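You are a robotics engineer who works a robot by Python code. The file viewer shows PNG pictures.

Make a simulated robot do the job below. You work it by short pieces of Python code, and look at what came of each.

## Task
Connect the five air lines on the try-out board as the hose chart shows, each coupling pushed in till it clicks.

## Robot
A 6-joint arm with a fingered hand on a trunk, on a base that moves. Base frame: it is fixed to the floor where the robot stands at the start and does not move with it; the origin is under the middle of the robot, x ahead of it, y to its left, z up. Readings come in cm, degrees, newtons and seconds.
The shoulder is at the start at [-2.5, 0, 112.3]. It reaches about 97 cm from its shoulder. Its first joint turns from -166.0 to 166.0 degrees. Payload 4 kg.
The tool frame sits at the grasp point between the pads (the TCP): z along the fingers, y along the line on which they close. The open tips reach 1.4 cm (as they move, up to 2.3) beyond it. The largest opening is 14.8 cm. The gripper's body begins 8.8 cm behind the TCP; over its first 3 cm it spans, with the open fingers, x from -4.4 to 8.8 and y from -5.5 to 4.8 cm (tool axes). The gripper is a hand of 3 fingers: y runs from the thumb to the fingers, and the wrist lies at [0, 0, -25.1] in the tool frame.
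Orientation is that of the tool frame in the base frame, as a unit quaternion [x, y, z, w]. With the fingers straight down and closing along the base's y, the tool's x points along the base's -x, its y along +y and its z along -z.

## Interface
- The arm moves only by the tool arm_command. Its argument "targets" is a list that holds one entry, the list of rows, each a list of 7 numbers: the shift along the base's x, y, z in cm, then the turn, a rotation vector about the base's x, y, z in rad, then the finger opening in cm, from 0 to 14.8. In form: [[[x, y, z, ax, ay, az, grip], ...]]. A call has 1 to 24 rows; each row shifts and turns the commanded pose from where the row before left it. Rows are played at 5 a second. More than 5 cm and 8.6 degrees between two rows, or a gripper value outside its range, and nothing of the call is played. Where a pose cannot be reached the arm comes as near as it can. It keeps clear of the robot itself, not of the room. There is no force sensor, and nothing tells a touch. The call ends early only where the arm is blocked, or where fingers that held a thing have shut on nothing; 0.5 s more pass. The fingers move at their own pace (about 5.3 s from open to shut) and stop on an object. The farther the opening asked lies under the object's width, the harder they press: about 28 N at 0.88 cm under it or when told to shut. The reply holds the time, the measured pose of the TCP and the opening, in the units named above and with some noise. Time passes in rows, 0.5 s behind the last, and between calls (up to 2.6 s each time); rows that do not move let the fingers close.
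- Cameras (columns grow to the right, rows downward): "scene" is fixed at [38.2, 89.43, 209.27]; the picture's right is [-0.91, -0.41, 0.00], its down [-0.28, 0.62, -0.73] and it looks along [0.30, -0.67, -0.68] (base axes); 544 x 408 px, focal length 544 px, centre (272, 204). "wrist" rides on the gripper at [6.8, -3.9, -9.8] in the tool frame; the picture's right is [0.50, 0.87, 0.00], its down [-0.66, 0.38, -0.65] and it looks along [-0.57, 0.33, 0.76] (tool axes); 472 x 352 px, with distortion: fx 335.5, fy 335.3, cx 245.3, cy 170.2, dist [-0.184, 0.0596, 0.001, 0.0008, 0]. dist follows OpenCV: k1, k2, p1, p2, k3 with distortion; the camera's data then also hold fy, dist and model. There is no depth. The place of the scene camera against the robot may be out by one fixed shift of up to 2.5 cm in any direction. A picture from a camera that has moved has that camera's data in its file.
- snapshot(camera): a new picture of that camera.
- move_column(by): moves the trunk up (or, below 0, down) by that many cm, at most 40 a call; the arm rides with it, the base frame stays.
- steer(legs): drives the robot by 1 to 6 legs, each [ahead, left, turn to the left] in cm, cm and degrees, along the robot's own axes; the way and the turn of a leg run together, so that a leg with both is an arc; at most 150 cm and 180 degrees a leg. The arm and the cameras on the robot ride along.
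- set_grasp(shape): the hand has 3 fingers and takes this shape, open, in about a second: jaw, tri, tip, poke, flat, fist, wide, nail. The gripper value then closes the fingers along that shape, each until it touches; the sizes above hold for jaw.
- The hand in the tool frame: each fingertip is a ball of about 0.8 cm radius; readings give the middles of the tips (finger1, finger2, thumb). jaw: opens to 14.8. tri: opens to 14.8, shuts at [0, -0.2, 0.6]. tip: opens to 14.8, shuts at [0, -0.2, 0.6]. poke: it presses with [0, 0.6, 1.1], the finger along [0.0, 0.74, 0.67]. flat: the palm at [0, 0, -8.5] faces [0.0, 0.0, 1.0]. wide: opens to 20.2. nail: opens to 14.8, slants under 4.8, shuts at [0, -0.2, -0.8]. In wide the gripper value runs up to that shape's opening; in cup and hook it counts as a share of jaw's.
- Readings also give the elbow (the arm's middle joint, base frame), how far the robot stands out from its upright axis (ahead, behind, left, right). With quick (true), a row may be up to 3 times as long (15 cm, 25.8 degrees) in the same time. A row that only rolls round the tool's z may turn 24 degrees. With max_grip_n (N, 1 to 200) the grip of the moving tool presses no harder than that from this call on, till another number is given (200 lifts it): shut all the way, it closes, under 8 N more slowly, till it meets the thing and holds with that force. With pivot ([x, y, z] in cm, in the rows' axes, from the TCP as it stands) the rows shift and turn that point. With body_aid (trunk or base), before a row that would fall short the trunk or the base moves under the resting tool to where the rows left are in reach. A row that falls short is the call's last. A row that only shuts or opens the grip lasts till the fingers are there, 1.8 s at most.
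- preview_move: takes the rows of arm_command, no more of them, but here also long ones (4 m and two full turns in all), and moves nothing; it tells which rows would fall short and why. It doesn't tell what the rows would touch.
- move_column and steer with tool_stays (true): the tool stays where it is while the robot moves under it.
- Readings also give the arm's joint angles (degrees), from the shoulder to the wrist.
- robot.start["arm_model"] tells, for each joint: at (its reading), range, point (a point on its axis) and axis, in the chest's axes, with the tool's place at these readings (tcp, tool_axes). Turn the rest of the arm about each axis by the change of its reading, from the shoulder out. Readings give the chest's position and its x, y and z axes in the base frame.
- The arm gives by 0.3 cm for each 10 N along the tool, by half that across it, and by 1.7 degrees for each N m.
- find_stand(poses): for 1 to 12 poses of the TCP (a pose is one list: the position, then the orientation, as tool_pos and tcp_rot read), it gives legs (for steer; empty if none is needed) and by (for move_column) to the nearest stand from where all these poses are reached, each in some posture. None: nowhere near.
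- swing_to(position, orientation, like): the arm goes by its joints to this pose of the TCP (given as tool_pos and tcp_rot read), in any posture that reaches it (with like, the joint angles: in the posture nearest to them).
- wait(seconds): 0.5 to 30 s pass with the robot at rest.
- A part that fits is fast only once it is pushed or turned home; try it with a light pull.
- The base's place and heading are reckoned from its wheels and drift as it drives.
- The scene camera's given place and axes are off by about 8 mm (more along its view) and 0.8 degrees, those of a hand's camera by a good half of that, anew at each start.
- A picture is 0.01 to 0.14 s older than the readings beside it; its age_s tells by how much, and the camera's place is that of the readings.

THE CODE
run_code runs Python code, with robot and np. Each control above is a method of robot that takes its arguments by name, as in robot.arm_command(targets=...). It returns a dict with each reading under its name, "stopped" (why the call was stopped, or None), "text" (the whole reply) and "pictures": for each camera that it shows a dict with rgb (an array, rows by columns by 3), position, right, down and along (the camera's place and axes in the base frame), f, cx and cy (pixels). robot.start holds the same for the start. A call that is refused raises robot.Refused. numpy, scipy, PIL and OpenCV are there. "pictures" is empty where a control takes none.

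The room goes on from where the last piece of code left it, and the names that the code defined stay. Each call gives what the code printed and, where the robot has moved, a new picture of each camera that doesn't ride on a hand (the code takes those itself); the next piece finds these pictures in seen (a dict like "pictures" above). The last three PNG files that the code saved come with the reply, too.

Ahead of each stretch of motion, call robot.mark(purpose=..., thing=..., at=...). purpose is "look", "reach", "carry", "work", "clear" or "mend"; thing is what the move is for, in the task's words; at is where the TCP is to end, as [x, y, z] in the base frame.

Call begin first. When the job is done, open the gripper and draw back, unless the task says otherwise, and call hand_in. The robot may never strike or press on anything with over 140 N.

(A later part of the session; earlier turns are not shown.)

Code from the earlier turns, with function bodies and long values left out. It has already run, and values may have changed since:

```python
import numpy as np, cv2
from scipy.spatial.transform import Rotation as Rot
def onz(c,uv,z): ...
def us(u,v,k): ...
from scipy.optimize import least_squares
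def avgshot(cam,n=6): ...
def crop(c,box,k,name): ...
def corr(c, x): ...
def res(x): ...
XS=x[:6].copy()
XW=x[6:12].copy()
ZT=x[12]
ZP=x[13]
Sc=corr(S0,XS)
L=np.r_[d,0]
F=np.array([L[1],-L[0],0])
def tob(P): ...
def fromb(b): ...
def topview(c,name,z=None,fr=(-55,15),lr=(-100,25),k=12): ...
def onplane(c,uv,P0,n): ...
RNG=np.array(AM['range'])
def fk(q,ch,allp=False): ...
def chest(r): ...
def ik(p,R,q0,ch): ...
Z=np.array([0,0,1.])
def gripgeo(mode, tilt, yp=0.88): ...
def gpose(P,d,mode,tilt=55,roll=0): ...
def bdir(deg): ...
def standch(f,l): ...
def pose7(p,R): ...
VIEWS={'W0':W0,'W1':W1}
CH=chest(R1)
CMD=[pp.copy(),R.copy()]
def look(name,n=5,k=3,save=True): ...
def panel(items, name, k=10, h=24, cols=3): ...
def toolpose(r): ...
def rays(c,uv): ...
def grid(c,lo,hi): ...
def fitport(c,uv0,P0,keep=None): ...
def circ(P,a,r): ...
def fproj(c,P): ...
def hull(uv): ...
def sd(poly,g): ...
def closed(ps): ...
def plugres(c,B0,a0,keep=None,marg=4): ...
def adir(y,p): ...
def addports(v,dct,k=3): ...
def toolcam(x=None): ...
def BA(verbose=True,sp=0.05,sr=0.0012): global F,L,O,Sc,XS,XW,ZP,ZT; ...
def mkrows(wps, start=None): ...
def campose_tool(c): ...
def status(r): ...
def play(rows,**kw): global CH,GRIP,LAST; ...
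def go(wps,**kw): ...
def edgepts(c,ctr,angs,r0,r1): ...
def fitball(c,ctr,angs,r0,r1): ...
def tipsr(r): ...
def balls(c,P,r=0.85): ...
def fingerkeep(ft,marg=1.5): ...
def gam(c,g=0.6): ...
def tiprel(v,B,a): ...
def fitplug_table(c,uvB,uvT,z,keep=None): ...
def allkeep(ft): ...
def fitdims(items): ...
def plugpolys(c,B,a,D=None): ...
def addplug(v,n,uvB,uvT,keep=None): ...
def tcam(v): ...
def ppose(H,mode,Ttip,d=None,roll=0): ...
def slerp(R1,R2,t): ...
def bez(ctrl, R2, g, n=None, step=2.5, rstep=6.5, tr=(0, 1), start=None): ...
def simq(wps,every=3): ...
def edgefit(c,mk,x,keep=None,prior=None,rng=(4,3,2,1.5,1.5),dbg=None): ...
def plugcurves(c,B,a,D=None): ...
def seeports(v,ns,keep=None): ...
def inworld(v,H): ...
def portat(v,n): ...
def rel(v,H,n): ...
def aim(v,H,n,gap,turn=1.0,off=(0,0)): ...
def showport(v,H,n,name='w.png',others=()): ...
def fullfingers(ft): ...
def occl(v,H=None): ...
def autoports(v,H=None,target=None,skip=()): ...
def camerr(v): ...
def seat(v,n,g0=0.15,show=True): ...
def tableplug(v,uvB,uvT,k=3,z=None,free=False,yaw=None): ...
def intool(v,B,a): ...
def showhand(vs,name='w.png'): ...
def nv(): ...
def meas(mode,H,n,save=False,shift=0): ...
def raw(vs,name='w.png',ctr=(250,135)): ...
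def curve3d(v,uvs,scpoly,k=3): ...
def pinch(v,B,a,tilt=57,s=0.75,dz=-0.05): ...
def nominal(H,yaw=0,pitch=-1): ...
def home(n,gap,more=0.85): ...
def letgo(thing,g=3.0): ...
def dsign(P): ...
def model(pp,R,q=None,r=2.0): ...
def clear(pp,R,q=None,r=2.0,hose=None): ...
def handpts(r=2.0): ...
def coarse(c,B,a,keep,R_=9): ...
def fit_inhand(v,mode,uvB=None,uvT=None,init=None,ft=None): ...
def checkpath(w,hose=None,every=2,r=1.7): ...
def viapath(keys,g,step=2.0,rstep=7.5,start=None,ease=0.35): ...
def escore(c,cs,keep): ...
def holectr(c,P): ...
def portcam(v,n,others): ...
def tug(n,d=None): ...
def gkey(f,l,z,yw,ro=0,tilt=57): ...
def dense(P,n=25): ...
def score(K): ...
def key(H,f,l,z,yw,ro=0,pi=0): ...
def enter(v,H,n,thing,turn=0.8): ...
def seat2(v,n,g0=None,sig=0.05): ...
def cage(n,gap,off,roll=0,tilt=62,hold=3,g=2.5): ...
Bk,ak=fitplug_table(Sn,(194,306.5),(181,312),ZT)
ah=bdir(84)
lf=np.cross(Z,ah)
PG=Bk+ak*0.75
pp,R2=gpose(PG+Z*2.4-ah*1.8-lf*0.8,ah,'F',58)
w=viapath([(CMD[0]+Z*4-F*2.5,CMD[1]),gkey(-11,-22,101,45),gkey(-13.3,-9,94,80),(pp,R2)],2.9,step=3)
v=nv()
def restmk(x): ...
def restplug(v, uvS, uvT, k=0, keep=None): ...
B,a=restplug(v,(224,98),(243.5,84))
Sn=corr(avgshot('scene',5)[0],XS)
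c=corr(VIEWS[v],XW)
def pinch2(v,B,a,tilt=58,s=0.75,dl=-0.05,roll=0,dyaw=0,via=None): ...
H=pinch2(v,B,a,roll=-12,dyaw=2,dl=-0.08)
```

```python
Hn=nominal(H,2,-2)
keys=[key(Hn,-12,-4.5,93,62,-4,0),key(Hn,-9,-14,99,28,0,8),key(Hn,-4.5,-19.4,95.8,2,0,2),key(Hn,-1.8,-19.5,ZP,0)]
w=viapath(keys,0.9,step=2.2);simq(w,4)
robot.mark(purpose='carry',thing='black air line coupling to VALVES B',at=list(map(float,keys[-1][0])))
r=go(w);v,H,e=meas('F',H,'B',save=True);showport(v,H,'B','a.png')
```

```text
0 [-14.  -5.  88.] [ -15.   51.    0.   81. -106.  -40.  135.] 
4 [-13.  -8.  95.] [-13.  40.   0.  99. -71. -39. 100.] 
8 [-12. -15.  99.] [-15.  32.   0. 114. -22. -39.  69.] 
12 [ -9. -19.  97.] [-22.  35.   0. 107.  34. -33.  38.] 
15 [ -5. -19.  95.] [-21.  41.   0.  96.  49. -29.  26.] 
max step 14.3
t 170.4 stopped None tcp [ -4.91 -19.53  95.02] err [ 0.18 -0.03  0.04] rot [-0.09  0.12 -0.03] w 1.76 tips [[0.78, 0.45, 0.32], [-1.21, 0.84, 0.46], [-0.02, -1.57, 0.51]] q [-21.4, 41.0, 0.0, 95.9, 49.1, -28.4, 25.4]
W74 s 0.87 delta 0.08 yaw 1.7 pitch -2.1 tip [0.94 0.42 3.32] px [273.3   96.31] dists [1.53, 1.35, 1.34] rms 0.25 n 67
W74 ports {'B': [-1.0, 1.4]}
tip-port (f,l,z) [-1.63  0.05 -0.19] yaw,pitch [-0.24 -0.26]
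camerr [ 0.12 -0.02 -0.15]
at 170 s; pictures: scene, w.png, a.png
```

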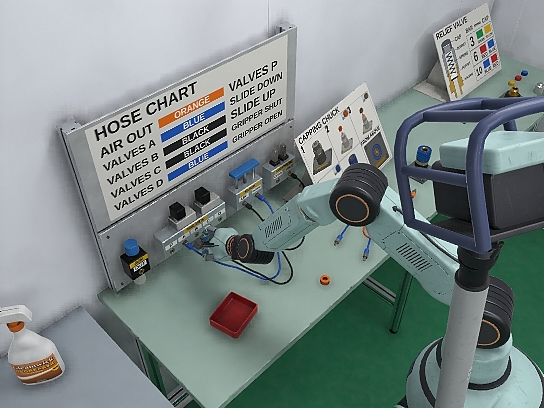

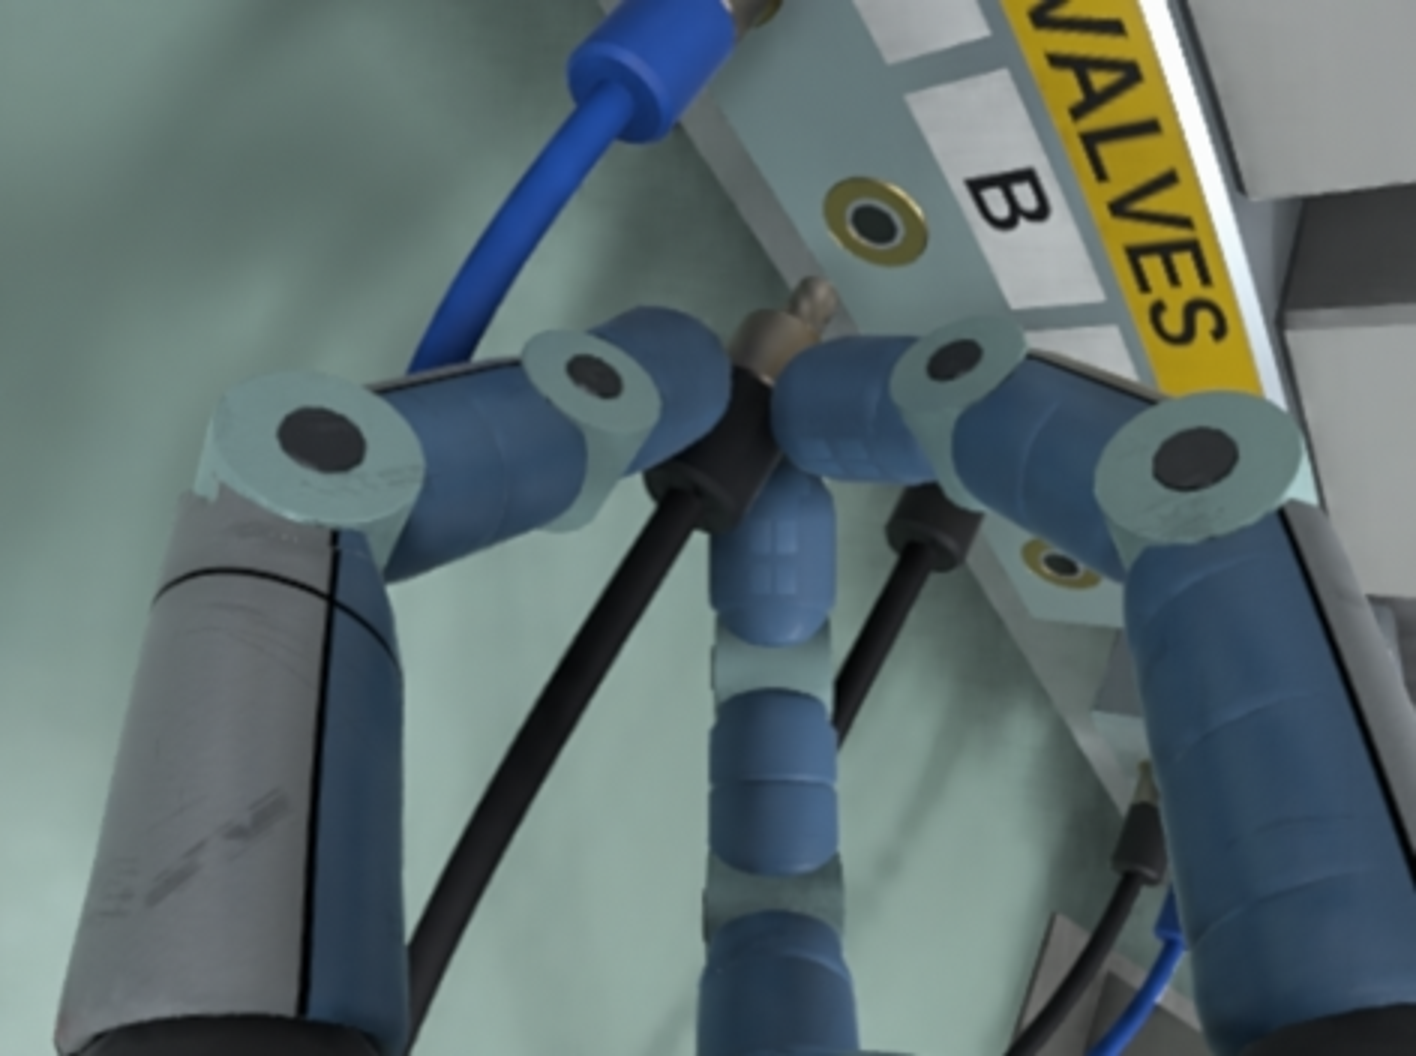

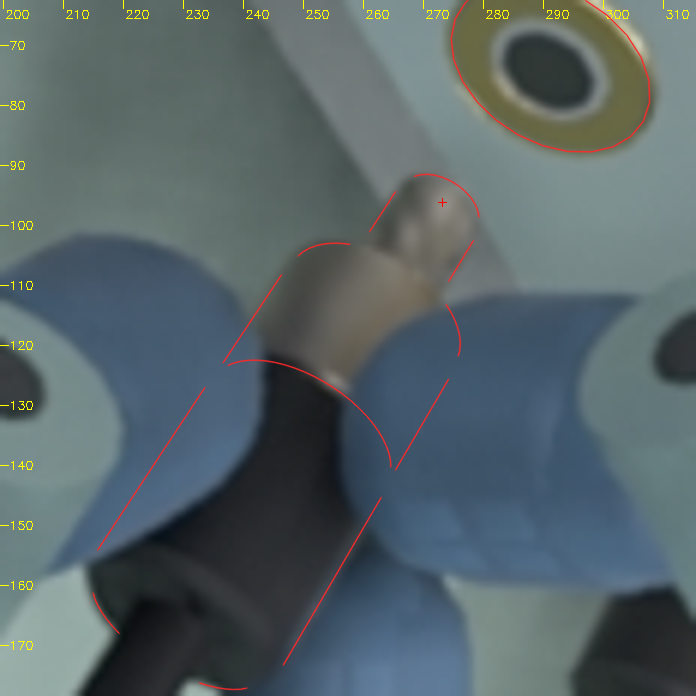

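```python
v,H,ok=enter(v,H,'B','black coupling into VALVES B')
print(ok, seat2.gap, enter.off)
```

```text
tip-port (f,l,z) [-1.63  0.05 -0.19] yaw,pitch [-0.24 -0.26]
t 171.6 stopped None tcp [ -3.61 -19.55  95.06] err [ 0.21  0.   -0.1 ] rot [0.11 0.1  0.15] w 1.77 tips [[0.57, 0.38, 0.07], [-1.21, 0.84, 0.46], [-0.02, -1.57, 0.51]] q [-20.7, 41.9, 0.0, 93.3, 49.1, -27.0, 24.5]
W75 s 0.87 delta 0.09 yaw 1.0 pitch -1.8 tip [0.93 0.46 3.32] px [273.84  96.9 ] dists [1.49, 1.35, 1.34] rms 0.16 n 69
W75 ports {'B': [-0.9, 0.3]}
tip-port (f,l,z) [-0.29 -0.01  0.05] yaw,pitch [-0.59  0.4 ]
camerr [ 0.18  0.06 -0.08]
tip-port (f,l,z) [-0.29 -0.01  0.05] yaw,pitch [-0.59  0.4 ]
t 173.1 stopped None tcp [ -2.51 -19.47  95.11] err [-0.1   0.09 -0.01] rot [ 0.11 -0.07 -0.08] w 1.8 tips [[0.57, 0.41, 0.2], [-1.19, 0.75, 0.34], [-0.02, -1.57, 0.51]] q [-20.3, 43.2, 0.0, 90.6, 50.9, -25.7, 22.2]
camerr [-0.2   0.15  0.  ]
W76 B gap 0.56 yaw,pitch [-2.47 -0.33] rms 0.45 39 port shift [0.   0.02 0.02]
 tips s,l,up [[1.49, -0.1, 1.42], [0.9, -1.28, 0.2], [0.92, 1.31, -0.01]]
True 0.5619479528345637 [ 0.19  0.03 -0.09]
at 173 s; pictures: scene, a.png, w.png
```

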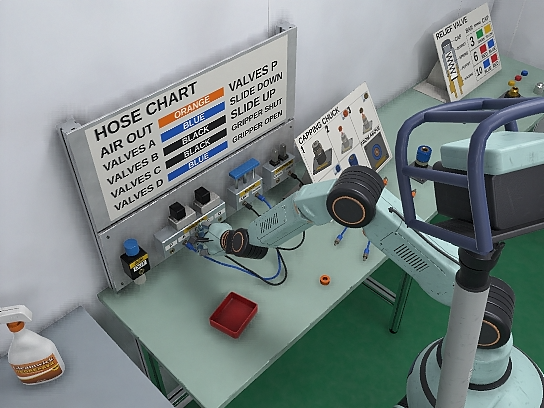

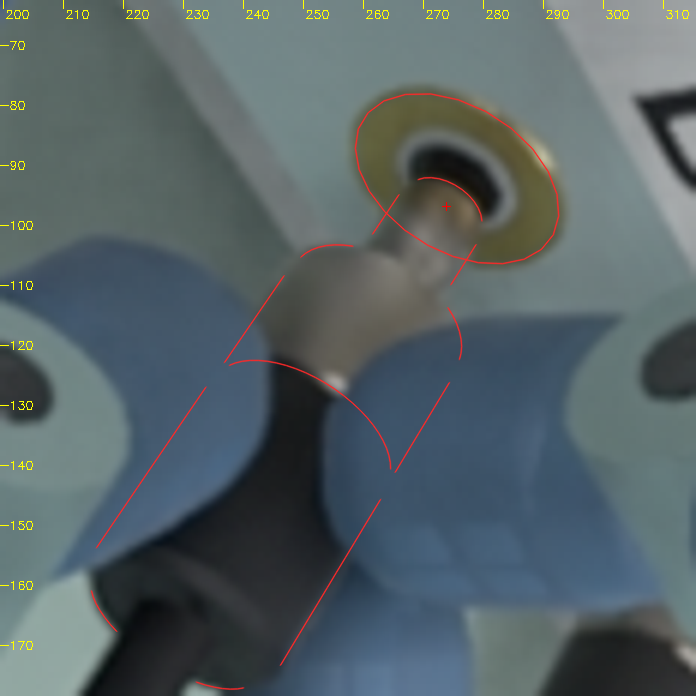

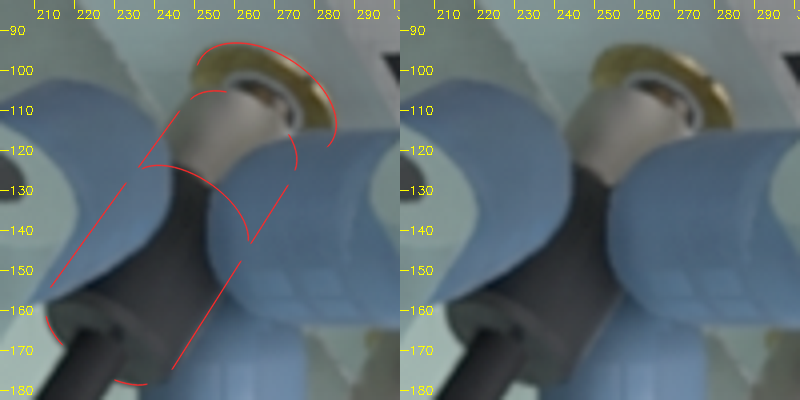

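```python
r_=cage('B',0.5,(0.13,0.07,-0.06))
print(r_)
import inspect
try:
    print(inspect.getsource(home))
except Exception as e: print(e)
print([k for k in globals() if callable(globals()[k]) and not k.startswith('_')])
```

```text
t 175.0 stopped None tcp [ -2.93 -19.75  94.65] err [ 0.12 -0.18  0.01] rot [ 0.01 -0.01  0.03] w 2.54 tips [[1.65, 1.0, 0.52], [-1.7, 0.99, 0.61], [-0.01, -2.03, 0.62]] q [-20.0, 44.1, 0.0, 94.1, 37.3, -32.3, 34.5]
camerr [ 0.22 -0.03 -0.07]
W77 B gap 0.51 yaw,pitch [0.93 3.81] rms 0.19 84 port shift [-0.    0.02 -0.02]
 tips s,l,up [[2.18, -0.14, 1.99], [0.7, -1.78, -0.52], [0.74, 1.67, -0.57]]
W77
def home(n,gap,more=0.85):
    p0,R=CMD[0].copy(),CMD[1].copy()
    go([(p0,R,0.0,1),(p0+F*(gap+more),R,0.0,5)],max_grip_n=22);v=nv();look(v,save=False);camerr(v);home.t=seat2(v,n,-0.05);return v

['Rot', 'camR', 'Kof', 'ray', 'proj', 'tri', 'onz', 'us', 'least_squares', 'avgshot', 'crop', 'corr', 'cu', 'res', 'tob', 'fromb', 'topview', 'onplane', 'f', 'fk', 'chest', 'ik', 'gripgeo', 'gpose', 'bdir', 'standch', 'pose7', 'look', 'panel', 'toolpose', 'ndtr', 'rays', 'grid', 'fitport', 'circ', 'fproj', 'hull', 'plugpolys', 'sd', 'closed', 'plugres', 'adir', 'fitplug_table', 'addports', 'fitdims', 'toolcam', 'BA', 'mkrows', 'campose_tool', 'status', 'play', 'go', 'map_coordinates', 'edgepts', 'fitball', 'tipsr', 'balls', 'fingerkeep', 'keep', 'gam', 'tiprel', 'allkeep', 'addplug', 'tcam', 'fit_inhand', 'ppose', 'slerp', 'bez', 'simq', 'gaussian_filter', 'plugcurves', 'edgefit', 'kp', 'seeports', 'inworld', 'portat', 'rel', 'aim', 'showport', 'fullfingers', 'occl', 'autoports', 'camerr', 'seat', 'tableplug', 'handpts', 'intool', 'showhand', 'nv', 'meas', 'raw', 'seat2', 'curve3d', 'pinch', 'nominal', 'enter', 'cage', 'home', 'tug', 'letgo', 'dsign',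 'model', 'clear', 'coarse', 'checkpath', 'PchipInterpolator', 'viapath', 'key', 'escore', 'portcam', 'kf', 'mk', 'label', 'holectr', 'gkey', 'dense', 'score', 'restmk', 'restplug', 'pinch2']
at 175 s; pictures: scene
```

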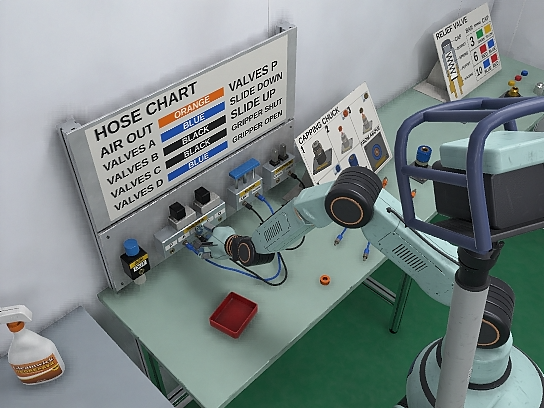

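```python
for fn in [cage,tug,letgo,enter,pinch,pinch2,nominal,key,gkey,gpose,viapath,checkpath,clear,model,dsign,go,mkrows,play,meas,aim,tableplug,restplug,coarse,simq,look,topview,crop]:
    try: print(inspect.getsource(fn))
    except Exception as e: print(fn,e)
cage.t.save('t.png')
```

```text
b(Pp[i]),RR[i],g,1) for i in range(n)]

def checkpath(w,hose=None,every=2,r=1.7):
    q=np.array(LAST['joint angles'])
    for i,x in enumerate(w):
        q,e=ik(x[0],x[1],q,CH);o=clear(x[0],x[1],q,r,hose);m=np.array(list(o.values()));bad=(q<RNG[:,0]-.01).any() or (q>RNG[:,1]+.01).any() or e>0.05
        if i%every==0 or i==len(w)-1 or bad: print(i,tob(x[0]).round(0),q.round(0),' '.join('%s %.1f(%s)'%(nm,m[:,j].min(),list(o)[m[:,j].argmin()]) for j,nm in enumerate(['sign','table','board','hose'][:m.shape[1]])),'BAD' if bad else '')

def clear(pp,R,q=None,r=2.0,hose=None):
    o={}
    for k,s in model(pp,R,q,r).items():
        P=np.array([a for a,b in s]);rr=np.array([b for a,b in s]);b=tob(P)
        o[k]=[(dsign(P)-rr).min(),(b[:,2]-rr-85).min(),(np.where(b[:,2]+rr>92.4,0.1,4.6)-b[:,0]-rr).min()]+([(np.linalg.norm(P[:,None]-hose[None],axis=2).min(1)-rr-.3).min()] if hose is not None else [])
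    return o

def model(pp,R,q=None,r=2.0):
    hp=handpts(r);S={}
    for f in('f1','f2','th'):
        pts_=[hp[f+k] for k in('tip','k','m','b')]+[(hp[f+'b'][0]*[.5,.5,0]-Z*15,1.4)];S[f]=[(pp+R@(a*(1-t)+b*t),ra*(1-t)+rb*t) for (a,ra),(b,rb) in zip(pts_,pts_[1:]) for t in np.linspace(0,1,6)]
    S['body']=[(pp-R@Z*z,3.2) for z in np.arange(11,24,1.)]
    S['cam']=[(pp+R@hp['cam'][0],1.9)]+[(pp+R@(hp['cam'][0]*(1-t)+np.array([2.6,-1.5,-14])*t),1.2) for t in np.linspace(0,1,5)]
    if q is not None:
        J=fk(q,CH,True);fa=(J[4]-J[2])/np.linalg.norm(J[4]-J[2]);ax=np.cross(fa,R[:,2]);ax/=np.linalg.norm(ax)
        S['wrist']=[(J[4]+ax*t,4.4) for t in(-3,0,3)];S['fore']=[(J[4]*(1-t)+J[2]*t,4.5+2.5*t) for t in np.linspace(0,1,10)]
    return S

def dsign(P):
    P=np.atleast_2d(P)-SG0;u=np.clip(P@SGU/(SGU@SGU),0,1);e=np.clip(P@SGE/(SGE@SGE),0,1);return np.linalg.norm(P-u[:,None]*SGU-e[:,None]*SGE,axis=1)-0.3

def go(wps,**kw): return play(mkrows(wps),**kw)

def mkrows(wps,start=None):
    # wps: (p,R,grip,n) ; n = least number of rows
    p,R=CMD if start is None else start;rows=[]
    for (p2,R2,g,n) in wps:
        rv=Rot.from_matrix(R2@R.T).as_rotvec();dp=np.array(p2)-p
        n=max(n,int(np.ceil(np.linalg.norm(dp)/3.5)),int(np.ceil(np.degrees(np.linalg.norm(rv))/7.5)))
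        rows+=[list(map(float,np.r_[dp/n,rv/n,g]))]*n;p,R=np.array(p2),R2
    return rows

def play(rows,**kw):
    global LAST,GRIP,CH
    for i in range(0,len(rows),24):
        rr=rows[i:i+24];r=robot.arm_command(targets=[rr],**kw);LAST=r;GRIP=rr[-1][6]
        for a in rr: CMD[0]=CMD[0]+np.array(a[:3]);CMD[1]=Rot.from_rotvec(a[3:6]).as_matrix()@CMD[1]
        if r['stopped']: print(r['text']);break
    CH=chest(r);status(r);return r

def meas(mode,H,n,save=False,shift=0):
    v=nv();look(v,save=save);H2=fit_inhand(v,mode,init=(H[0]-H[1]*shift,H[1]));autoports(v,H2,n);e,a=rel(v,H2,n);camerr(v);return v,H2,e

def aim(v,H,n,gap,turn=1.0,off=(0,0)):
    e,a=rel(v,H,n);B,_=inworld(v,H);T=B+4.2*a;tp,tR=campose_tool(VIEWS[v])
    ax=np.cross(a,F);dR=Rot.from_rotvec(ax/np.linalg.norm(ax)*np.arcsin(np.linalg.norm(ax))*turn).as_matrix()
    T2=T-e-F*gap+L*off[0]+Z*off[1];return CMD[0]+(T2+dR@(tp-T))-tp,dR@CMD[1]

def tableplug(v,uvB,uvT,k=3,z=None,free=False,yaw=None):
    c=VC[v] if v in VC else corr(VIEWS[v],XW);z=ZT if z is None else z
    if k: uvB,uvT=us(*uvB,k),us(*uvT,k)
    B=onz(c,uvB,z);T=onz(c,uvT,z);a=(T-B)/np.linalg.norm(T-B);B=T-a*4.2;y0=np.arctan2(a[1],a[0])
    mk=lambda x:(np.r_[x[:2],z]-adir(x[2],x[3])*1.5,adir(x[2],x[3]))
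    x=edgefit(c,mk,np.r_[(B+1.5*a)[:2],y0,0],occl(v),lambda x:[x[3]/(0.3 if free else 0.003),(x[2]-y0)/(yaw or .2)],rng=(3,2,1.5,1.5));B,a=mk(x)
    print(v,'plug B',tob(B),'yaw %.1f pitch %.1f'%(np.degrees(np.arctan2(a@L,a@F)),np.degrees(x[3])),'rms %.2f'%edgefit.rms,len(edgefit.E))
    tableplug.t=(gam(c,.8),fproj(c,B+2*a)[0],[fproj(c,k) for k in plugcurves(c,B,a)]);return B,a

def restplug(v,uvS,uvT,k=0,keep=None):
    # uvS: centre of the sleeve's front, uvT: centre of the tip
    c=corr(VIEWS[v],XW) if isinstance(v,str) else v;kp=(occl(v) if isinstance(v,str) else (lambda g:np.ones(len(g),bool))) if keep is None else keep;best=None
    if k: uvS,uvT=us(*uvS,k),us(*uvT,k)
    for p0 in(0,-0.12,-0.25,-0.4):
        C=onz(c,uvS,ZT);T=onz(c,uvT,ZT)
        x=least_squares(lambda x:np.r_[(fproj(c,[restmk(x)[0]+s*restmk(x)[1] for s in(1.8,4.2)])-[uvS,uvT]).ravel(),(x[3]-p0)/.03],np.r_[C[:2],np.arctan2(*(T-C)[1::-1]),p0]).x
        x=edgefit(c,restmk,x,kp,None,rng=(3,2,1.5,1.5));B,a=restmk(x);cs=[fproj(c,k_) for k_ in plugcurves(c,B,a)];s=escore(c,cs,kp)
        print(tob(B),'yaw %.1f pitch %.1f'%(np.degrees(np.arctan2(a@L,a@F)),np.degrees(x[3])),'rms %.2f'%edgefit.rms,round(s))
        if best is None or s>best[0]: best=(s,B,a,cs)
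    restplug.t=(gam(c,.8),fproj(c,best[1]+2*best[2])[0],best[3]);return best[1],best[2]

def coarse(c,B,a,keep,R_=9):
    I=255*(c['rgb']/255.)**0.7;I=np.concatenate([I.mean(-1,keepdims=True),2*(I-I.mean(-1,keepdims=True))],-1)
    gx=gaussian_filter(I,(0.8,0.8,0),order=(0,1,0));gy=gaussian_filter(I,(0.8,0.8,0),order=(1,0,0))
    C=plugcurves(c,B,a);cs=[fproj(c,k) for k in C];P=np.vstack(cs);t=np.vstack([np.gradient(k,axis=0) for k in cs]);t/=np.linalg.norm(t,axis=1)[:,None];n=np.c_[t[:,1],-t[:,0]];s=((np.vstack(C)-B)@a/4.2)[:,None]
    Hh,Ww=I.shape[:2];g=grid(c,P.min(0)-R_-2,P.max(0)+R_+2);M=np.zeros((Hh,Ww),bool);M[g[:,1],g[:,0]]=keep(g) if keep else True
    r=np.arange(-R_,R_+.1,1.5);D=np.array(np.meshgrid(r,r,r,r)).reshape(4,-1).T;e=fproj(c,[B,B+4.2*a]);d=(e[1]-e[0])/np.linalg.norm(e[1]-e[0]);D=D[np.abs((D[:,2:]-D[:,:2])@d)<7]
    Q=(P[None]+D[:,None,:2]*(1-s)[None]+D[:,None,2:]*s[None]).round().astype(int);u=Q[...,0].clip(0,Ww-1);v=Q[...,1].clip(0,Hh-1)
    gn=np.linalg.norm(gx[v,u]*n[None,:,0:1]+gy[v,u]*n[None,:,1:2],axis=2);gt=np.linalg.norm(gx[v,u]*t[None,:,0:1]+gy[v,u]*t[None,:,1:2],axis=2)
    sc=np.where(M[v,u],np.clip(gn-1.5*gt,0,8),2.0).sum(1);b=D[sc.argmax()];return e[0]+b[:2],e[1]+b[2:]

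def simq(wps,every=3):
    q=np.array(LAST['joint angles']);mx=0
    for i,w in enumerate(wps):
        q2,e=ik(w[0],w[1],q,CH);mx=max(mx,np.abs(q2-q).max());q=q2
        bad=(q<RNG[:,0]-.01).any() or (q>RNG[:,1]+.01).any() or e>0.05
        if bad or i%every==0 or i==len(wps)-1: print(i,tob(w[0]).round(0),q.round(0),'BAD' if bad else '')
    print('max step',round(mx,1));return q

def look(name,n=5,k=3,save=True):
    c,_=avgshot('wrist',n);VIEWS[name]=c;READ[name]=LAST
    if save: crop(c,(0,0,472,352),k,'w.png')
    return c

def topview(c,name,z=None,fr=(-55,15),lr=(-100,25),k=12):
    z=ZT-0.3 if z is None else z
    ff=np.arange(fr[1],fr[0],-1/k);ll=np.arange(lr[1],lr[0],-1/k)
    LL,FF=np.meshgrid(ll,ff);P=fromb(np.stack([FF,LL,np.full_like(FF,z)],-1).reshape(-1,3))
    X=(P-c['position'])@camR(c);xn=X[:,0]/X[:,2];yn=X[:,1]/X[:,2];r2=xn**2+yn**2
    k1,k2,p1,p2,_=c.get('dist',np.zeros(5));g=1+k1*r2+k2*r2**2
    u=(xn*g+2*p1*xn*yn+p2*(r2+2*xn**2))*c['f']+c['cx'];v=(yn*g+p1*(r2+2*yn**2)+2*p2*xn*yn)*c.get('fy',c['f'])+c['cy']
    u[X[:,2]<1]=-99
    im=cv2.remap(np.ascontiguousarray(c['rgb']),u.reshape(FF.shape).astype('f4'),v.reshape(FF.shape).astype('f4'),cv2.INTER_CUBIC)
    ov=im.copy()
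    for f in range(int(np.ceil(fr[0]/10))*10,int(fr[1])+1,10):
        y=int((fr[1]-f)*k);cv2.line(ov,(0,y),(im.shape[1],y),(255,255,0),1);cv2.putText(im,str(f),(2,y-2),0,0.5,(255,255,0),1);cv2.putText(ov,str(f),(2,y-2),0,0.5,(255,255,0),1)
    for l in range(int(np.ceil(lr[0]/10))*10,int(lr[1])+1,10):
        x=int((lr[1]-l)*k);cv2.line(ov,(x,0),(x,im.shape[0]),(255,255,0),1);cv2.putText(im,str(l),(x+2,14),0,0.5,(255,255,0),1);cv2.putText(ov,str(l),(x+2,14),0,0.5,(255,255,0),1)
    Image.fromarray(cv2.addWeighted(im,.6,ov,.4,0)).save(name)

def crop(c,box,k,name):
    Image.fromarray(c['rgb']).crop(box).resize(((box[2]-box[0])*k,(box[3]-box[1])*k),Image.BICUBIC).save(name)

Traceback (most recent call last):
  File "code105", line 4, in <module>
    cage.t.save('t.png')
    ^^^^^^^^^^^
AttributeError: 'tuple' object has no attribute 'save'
at 175 s; pictures: none, as the robot has not moved
```

```python
v=home('B',0.48)
panel([cage.t,home.t,home.t[:2]],'t.png',k=4,h=45)
```

```text
t 177.2 stopped None tcp [ -2.14 -19.59  94.76] err [-0.43 -0.02  0.12] rot [-0.23  0.04  0.15] w 1.38 tips [[1.02, 0.54, 0.46], [-1.1, 0.73, 0.55], [-0.04, -1.22, 0.54]] q [-19.8, 44.9, 0.0, 92.1, 38.1, -31.4, 33.2]
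camerr [-0.42  0.07  0.1 ]
W78 B gap -0.03 yaw,pitch [ 2.91 -0.5 ] rms 0.15 38 port shift [-0.    0.07  0.11]
 tips s,l,up [[1.77, 0.03, 1.27], [1.0, -1.16, -0.31], [1.07, 1.06, -0.36]]
at 177 s; pictures: scene, t.png
```

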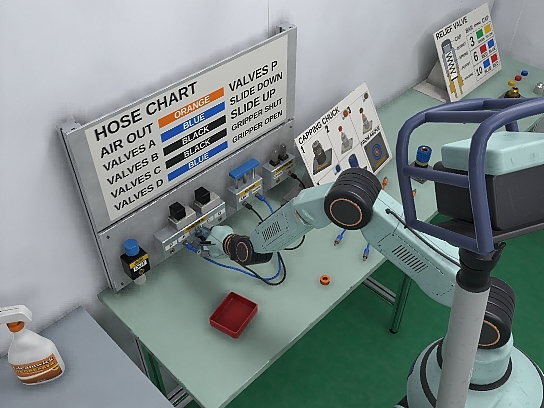

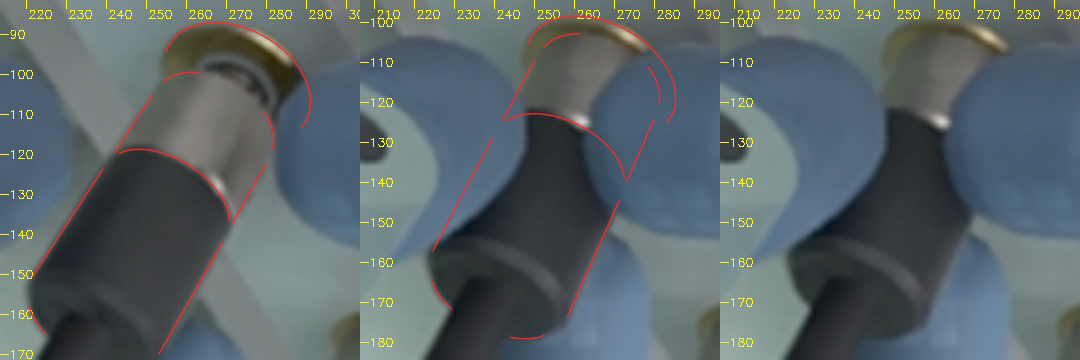

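```python
ok=tug('B')
```

```text
t 178.1 stopped None tcp [ -2.23 -19.54  94.59] err [ 0.49  0.03 -0.05] rot [-0.06 -0.34  0.14] w 1.36 tips [[1.15, 0.61, 0.52], [-1.1, 0.84, 0.51], [-0.04, -1.22, 0.54]] q [-19.9, 44.5, 0.0, 93.0, 37.5, -32.1, 34.0]
camerr [ 0.32 -0.04  0.04]
W79 B gap 0.03 yaw,pitch [ 3.53 -0.84] rms 0.30 41 port shift [-0.   -0.11 -0.09]
 tips s,l,up [[1.68, 0.14, 1.5], [0.77, -1.13, -0.13], [0.88, 1.18, -0.24]]
TUG B True 0.41
at 178 s; pictures: scene, t.png
```

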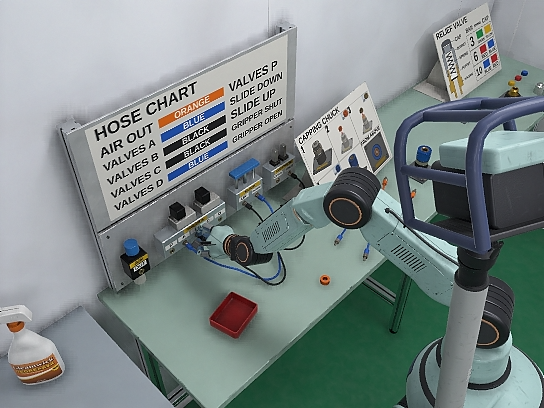

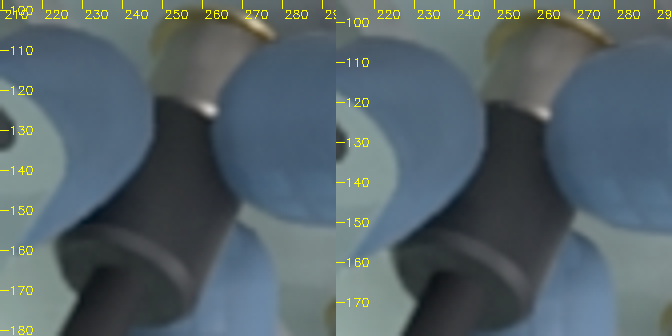

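```python
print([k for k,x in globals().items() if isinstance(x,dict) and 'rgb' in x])
S0c=corr(robot.start['pictures']['scene'],XS)
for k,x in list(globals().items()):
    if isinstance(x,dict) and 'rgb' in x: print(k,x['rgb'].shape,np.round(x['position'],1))
```

```text
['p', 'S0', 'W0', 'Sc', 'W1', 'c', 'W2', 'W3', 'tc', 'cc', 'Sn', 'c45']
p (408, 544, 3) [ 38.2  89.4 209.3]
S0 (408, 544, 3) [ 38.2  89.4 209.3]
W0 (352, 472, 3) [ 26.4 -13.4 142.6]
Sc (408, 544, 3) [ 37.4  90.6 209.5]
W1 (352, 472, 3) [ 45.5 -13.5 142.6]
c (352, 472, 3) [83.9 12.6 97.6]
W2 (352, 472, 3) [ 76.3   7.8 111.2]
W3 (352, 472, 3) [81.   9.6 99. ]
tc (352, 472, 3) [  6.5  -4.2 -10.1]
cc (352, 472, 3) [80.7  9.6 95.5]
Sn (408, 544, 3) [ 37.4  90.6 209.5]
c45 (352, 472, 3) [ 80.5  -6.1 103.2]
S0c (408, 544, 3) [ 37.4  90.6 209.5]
at 178 s; pictures: none, as the robot has not moved
```

```python
topview(Sc,'top.png',fr=(-45,5),lr=(-105,-35),k=16)
topview(Sn,'top2.png',fr=(-45,8),lr=(-105,15),k=10)
Snow=corr(avgshot('scene',5)[0],XS)
crop(Snow,(100,120,440,360),4,'s.png')
```

```text
at 178 s; pictures: top.png, top2.png, s.png
```

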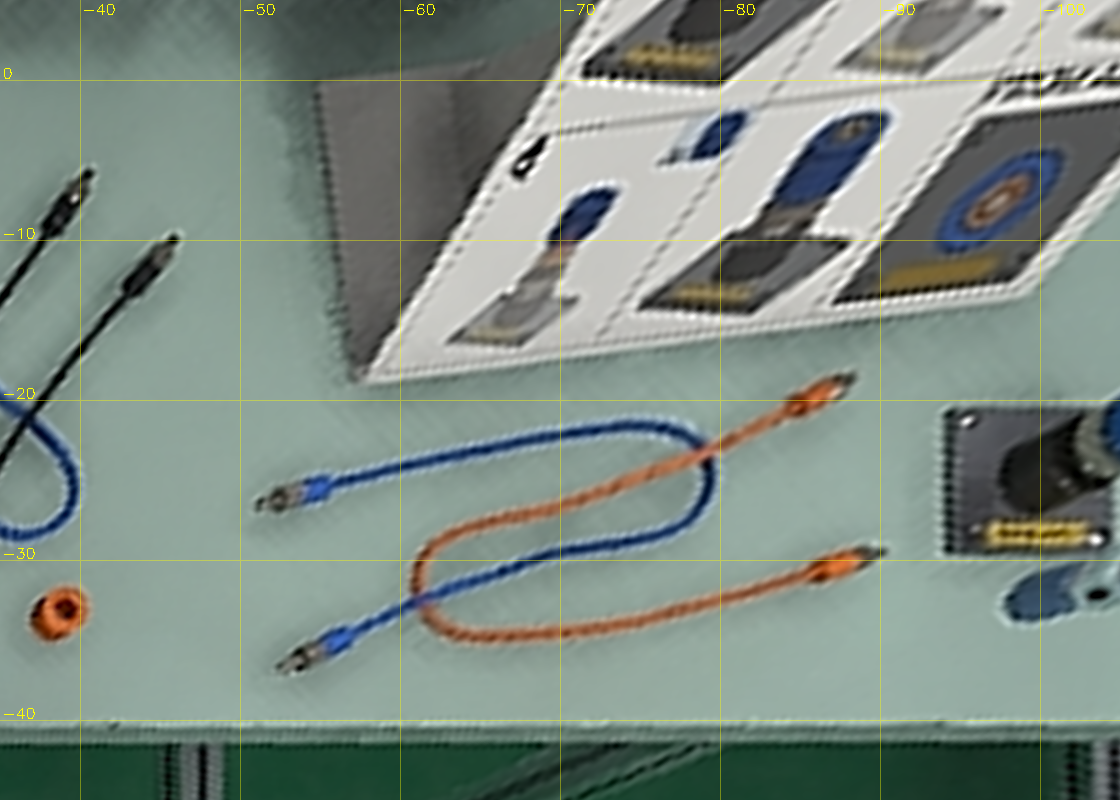

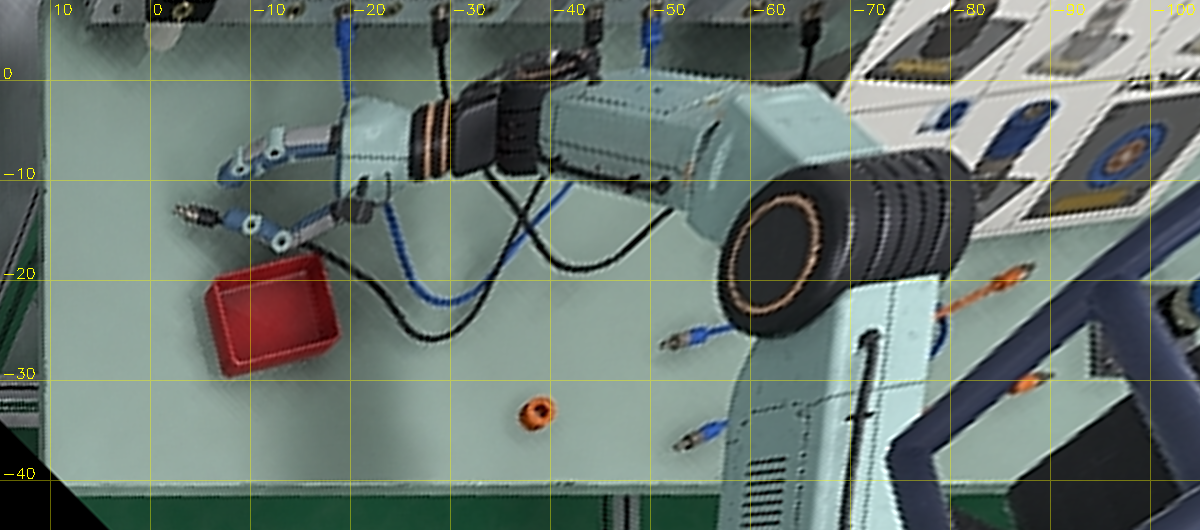

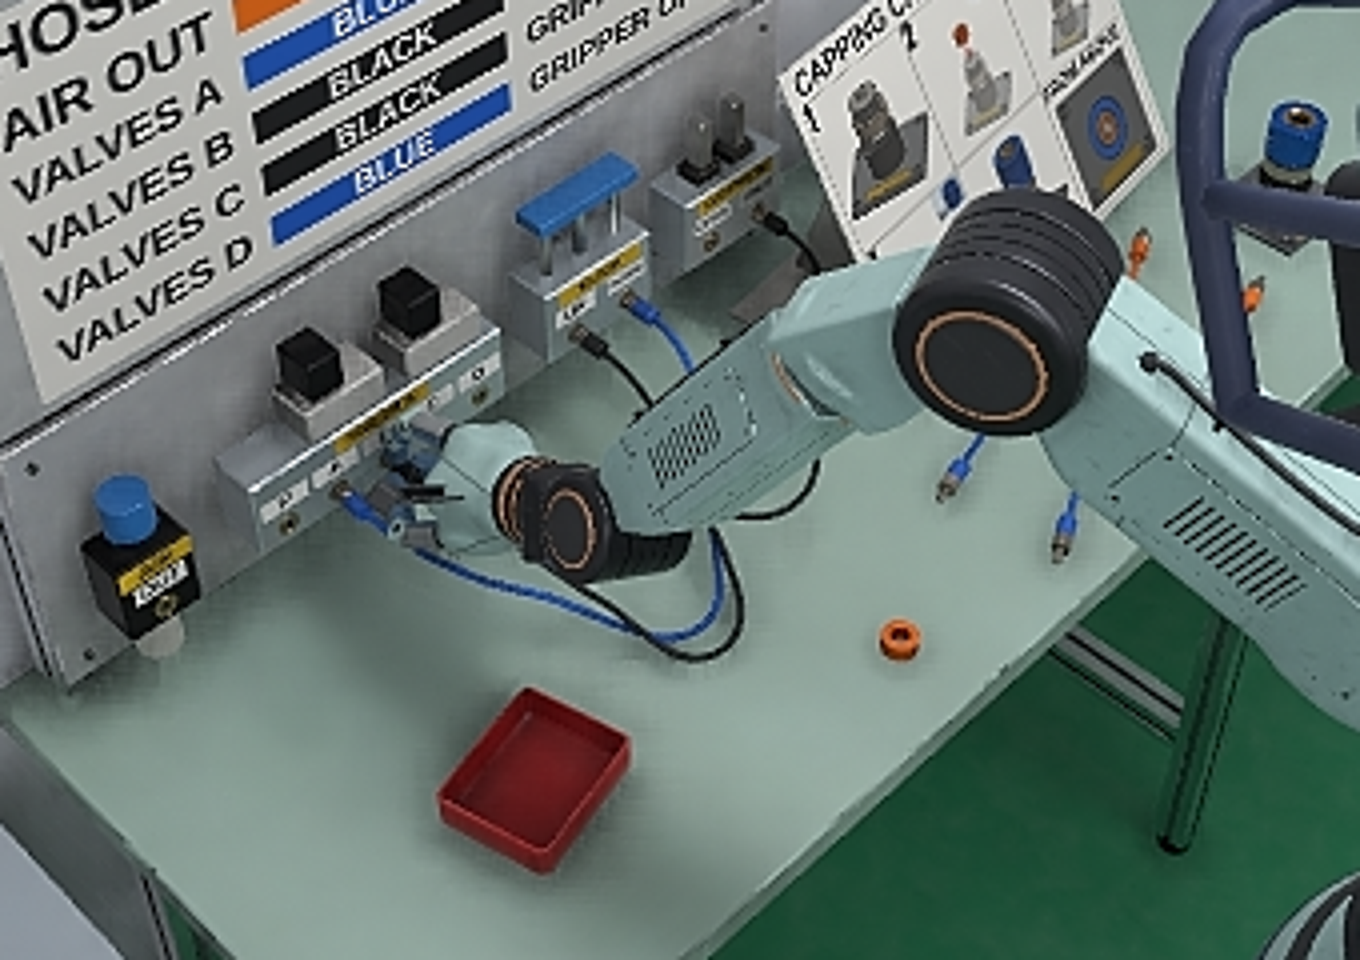

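```python
aO=bdir(-67);BO=fromb([-18.5,-88.2,ZT])-4.2*aO;PG=BO+aO*0.75;print(tob(PG))
lf=np.cross(Z,aO);pp,R2=gpose(PG+Z*2.4-aO*1.8-lf*0.5,aO,'F',58)
keys=[(CMD[0]+Z*4-F*2.2,CMD[1]),gkey(-16,-30,103,-18),gkey(-24,-55,102,-48),gkey(-23.5,-77,95,-65),(pp,R2)]
w=viapath(keys,2.9,step=3.2,start=(CMD[0]+F*0.3,CMD[1]));checkpath(w,None,2,2.2)
q=simq(w,50)
for ro in(0,10,20):
    p_,R_=gpose(PG,aO,'F',58,ro);q_,e=ik(p_,R_,q,CH);print(ro,q_.round(0),{k:np.round(x[:2],1).tolist() for k,x in clear(p_,R_,q_,2.2).items()})
print(RNG, tob(CH[0]) if isinstance(CH,(tuple,list)) else CH)
```

```text
[-19.85 -85.02  85.71]
0 [ -3. -20.  96.] [-20.  43.   0.  95.  38. -32.  34.] sign 31.3(f2) table 8.5(th) board 0.6(f1) 
2 [ -6. -20. 100.] [-22.  35.   0. 102.  42. -32.  31.] sign 30.6(f2) table 12.6(f2) board 3.9(f1) 
4 [-11. -23. 102.] [-22.  27.   0. 111.  51. -34.  27.] sign 28.3(f2) table 15.3(f2) board 8.3(f1) 
6 [-15. -28. 104.] [-22.  21.   0. 118.  62. -36.  22.] sign 25.8(f2) table 16.8(f2) board 12.2(f1) 
8 [-18. -33. 104.] [-20.  17.   0. 122.  70. -39.  20.] sign 22.0(f2) table 17.0(th) board 15.4(f1) 
10 [-20. -39. 104.] [-16.  15.   0. 126.  73. -41.  21.] sign 18.2(f1) table 16.8(th) board 18.1(f1) 
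12 [-22. -45. 104.] [-10.  13.   0. 129.  71. -42.  24.] sign 14.6(f1) table 16.6(th) board 20.2(f1) 
14 [-24. -51. 103.] [ -4.  14.   0. 130.  69. -42.  27.] sign 12.4(th) table 16.3(th) board 21.4(cam) 
16 [-24. -57. 103.] [  4.  16.   0. 128.  68. -41.  28.] sign 10.2(th) table 15.8(f2) board 20.8(cam) 
18 [-24. -63. 102.] [ 11.  19.   0. 124.  67. -39.  29.] sign 9.9(th) table 14.6(f2) board 19.8(cam) 
20 [-24. -69. 100.] [ 17.  25.   0. 119.  65. -38.  30.] sign 9.1(th) table 12.7(f2) board 18.9(cam) 
22 [-24. -75.  97.] [ 22.  31.   0. 113.  64. -36.  30.] sign 8.1(th) table 10.3(f2) board 18.1(cam) 
24 [-23. -80.  94.] [ 26.  38.   0. 106.  60. -36.  32.] sign 6.1(th) table 6.8(th) board 17.0(cam) 
26 [-21. -83.  90.] [ 28.  46.   0.  98.  59. -36.  33.] sign 3.1(th) table 2.9(th) board 15.4(cam) 
27 [-21. -84.  89.] [ 28.  48.   0.  96.  59. -36.  33.] sign 2.4(th) table 2.1(f2) board 15.0(cam) 
0 [ -3. -20.  96.] [-20.  43.   0.  95.  38. -32.  34.] 
27 [-21. -84.  89.] [ 28.  48.   0.  96.  59. -36.  33.] 
max step 5.2
0 [ 29.  52.   0.  91.  59. -35.  32.] {'f1': [3.9, 2.5], 'f2': [5.3, -0.3], 'th': [0.4, -0.3], 'body': [6.2, 4.4], 'cam': [2.4, 9.1], 'wrist': [10.0, 9.1], 'fore': [11.4, 10.6]}
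10 [ 27.  54.   0.  87.  71. -38.  14.] {'f1': [3.5, 2.5], 'f2': [5.3, 0.0], 'th': [-0.0, -0.6], 'body': [5.1, 4.3], 'cam': [0.3, 7.6], 'wrist': [8.2, 8.6], 'fore': [9.2, 10.3]}
20 [ 25.  56.   0.  82.  80. -43.  -2.] {'f1': [3.0, 2.3], 'f2': [5.3, 0.4], 'th': [0.1, -1.1], 'body': [4.0, 4.0], 'cam': [-1.7, 5.9], 'wrist': [6.1, 7.8], 'fore': [6.8, 9.7]}
[[-164.  164.]
 [ -84.  118.]
 [   0.    0.]
 [   2.  147.]
 [-164.  164.]
 [-115.  115.]
 [-172.  172.]] [-78.74 -38.5  112.56]
at 178 s; pictures: none, as the robot has not moved
```

```python
letgo('black coupling in VALVES B')
robot.mark(purpose='reach',thing='orange air line coupling',at=list(map(float,gpose(PG,aO,'F',58)[0])))
keys=[(CMD[0]+Z*4-F*2.5,CMD[1]),gkey(-16,-30,103,-18),gkey(-24,-55,102,-48),gkey(-24.5,-69,99,-60)]
w=viapath(keys,2.9,step=3.3);print(len(w))
r=go(w);v=nv();look(v);VO=v
topview(corr(VIEWS[v],XW),'top.png',fr=(-42,-10),lr=(-100,-55),k=25)
```

```text
t 179.6 stopped None tcp [ -2.33 -19.68  94.57] err [ 0.09 -0.11 -0.07] rot [-0.12  0.03 -0.05] w 3.29 tips [[1.83, 0.99, 0.49], [-2.05, 1.16, 0.5], [0.01, -2.53, 0.6]] q [-19.9, 44.7, 0.0, 92.7, 37.9, -31.6, 33.6]
21
t 184.2 stopped None tcp [-24.33 -68.99  99.85] err [ 0.19 -0.01 -0.21] rot [0.02 0.1  0.18] w 2.88 tips [[1.87, 1.16, 0.63], [-2.03, 1.04, 0.61], [0.08, -2.17, 0.59]] q [17.1, 24.4, 0.0, 119.6, 64.2, -37.7, 30.3]
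at 184 s; pictures: scene, w.png, top.png
```

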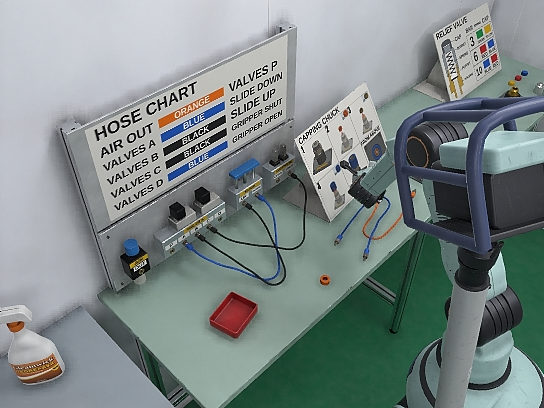

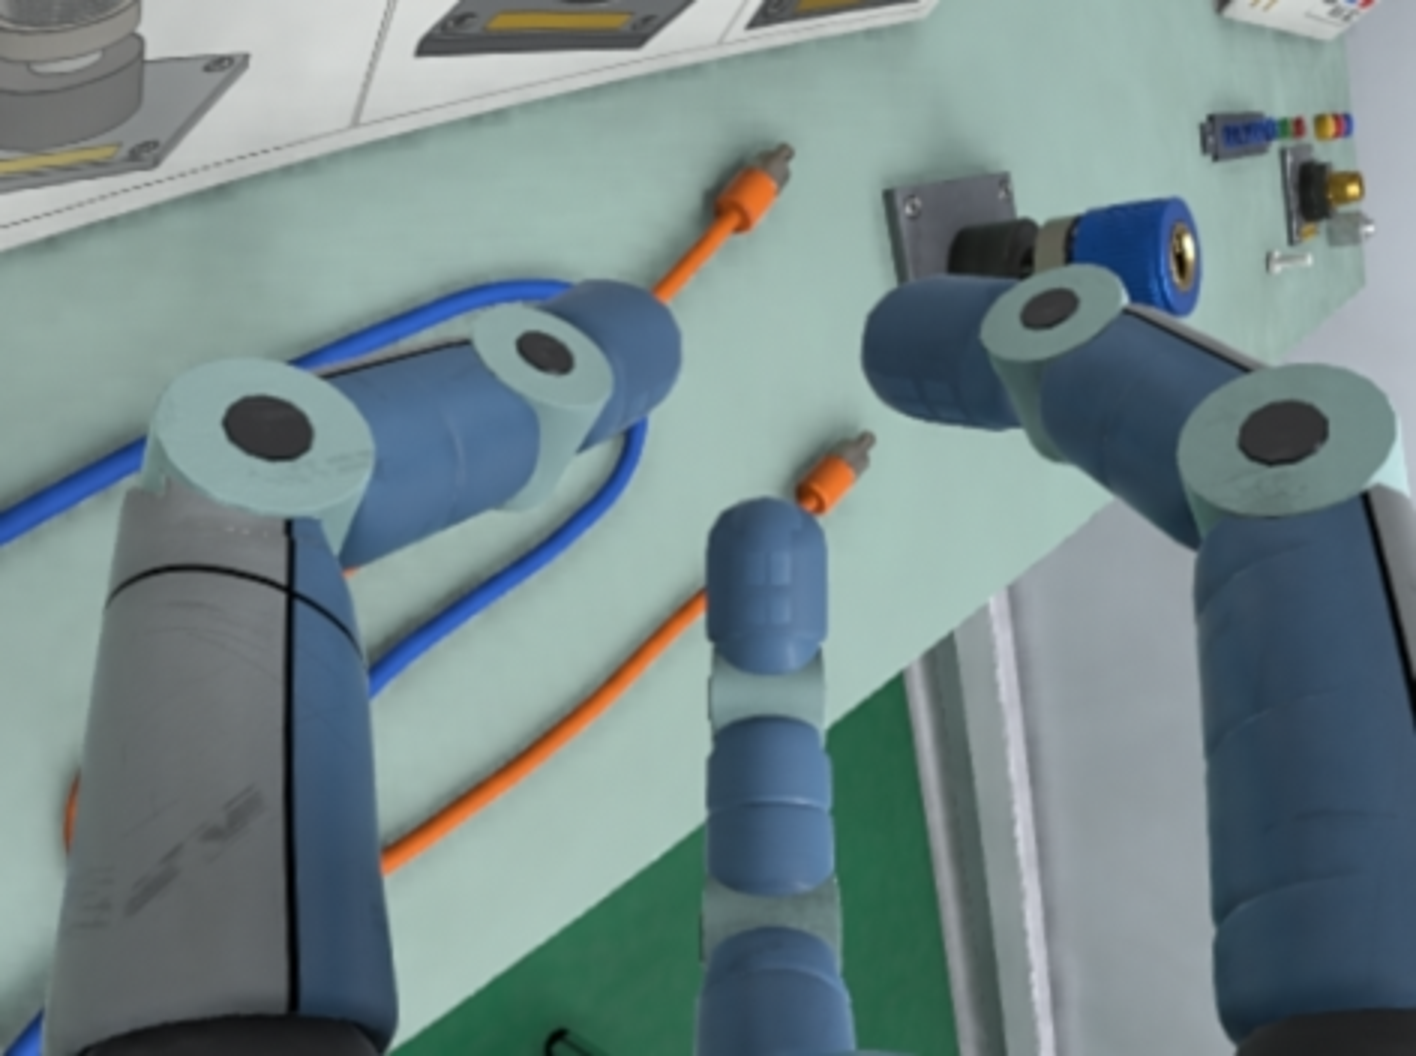

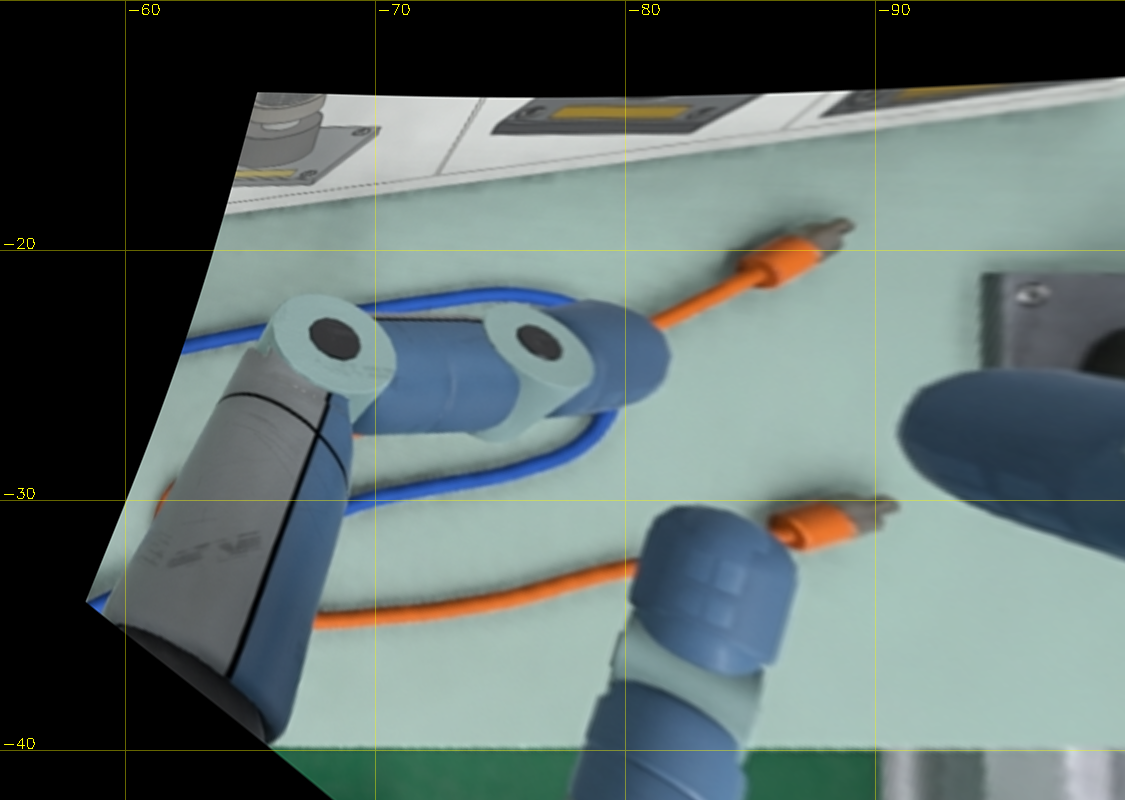

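```python
B,a=tableplug(VO,(735,215),(788,153));panel([tableplug.t],'a.png',k=10,h=24)
c=corr(VIEWS[VO],XW)
ft=[onz(c,us(*uv,3),85.0) for uv in[(0,252),(360,142),(720,56),(922,17)]];print(tob(np.array(ft)),dsign(np.array(ft)))
BO,aO=B,a;PG=BO+aO*0.75
for ro,dy in((0,0),(-5,0),(-8,0),(0,3)):
    p_,R_=gpose(PG,Rot.from_euler('z',dy,degrees=True).apply(aO),'F',58,ro);q_,e=ik(p_,R_,q,CH);print(ro,q_.round(0),{k:np.round(x[:2],1).tolist() for k,x in clear(p_,R_,q_,2.1).items()})
Sn=corr(avgshot('scene',6)[0],XS);crop(Sn,(100,120,440,360),4,'s.png')
```

```text
W80 plug B [-20.95 -84.84  85.78] yaw -62.1 pitch -2.9 rms 0.15 122
[[ -18.53  -64.02   85.  ]
 [ -17.32  -72.74   85.  ]
 [ -15.5   -86.7    85.  ]
 [ -13.7  -100.36   85.  ]] [0.37 0.34 0.36 1.35]
0 [ 32.  51.   0.  93.  50. -29.  36.] {'f1': [4.4, 2.4], 'f2': [6.0, -0.2], 'th': [1.7, -0.2], 'body': [7.7, 4.9], 'cam': [3.8, 9.4], 'wrist': [12.4, 10.3], 'fore': [13.9, 11.7]}
-5 [ 33.  50.   0.  94.  42. -29.  47.] {'f1': [4.5, 2.4], 'f2': [6.0, -0.4], 'th': [1.9, -0.1], 'body': [8.2, 4.9], 'cam': [4.8, 10.0], 'wrist': [13.2, 10.5], 'fore': [14.9, 11.6]}
-8 [ 34.  50.   0.  95.  37. -29.  54.] {'f1': [4.7, 2.3], 'f2': [5.9, -0.5], 'th': [2.1, 0.0], 'body': [8.4, 4.8], 'cam': [5.4, 10.1], 'wrist': [13.7, 10.6], 'fore': [15.4, 11.5]}
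0 [ 33.  50.   0.  94.  43. -29.  40.] {'f1': [4.3, 2.4], 'f2': [5.9, -0.2], 'th': [2.0, -0.2], 'body': [8.1, 4.9], 'cam': [4.1, 9.4], 'wrist': [13.1, 10.5], 'fore': [14.8, 11.7]}
at 184 s; pictures: a.png, s.png
```

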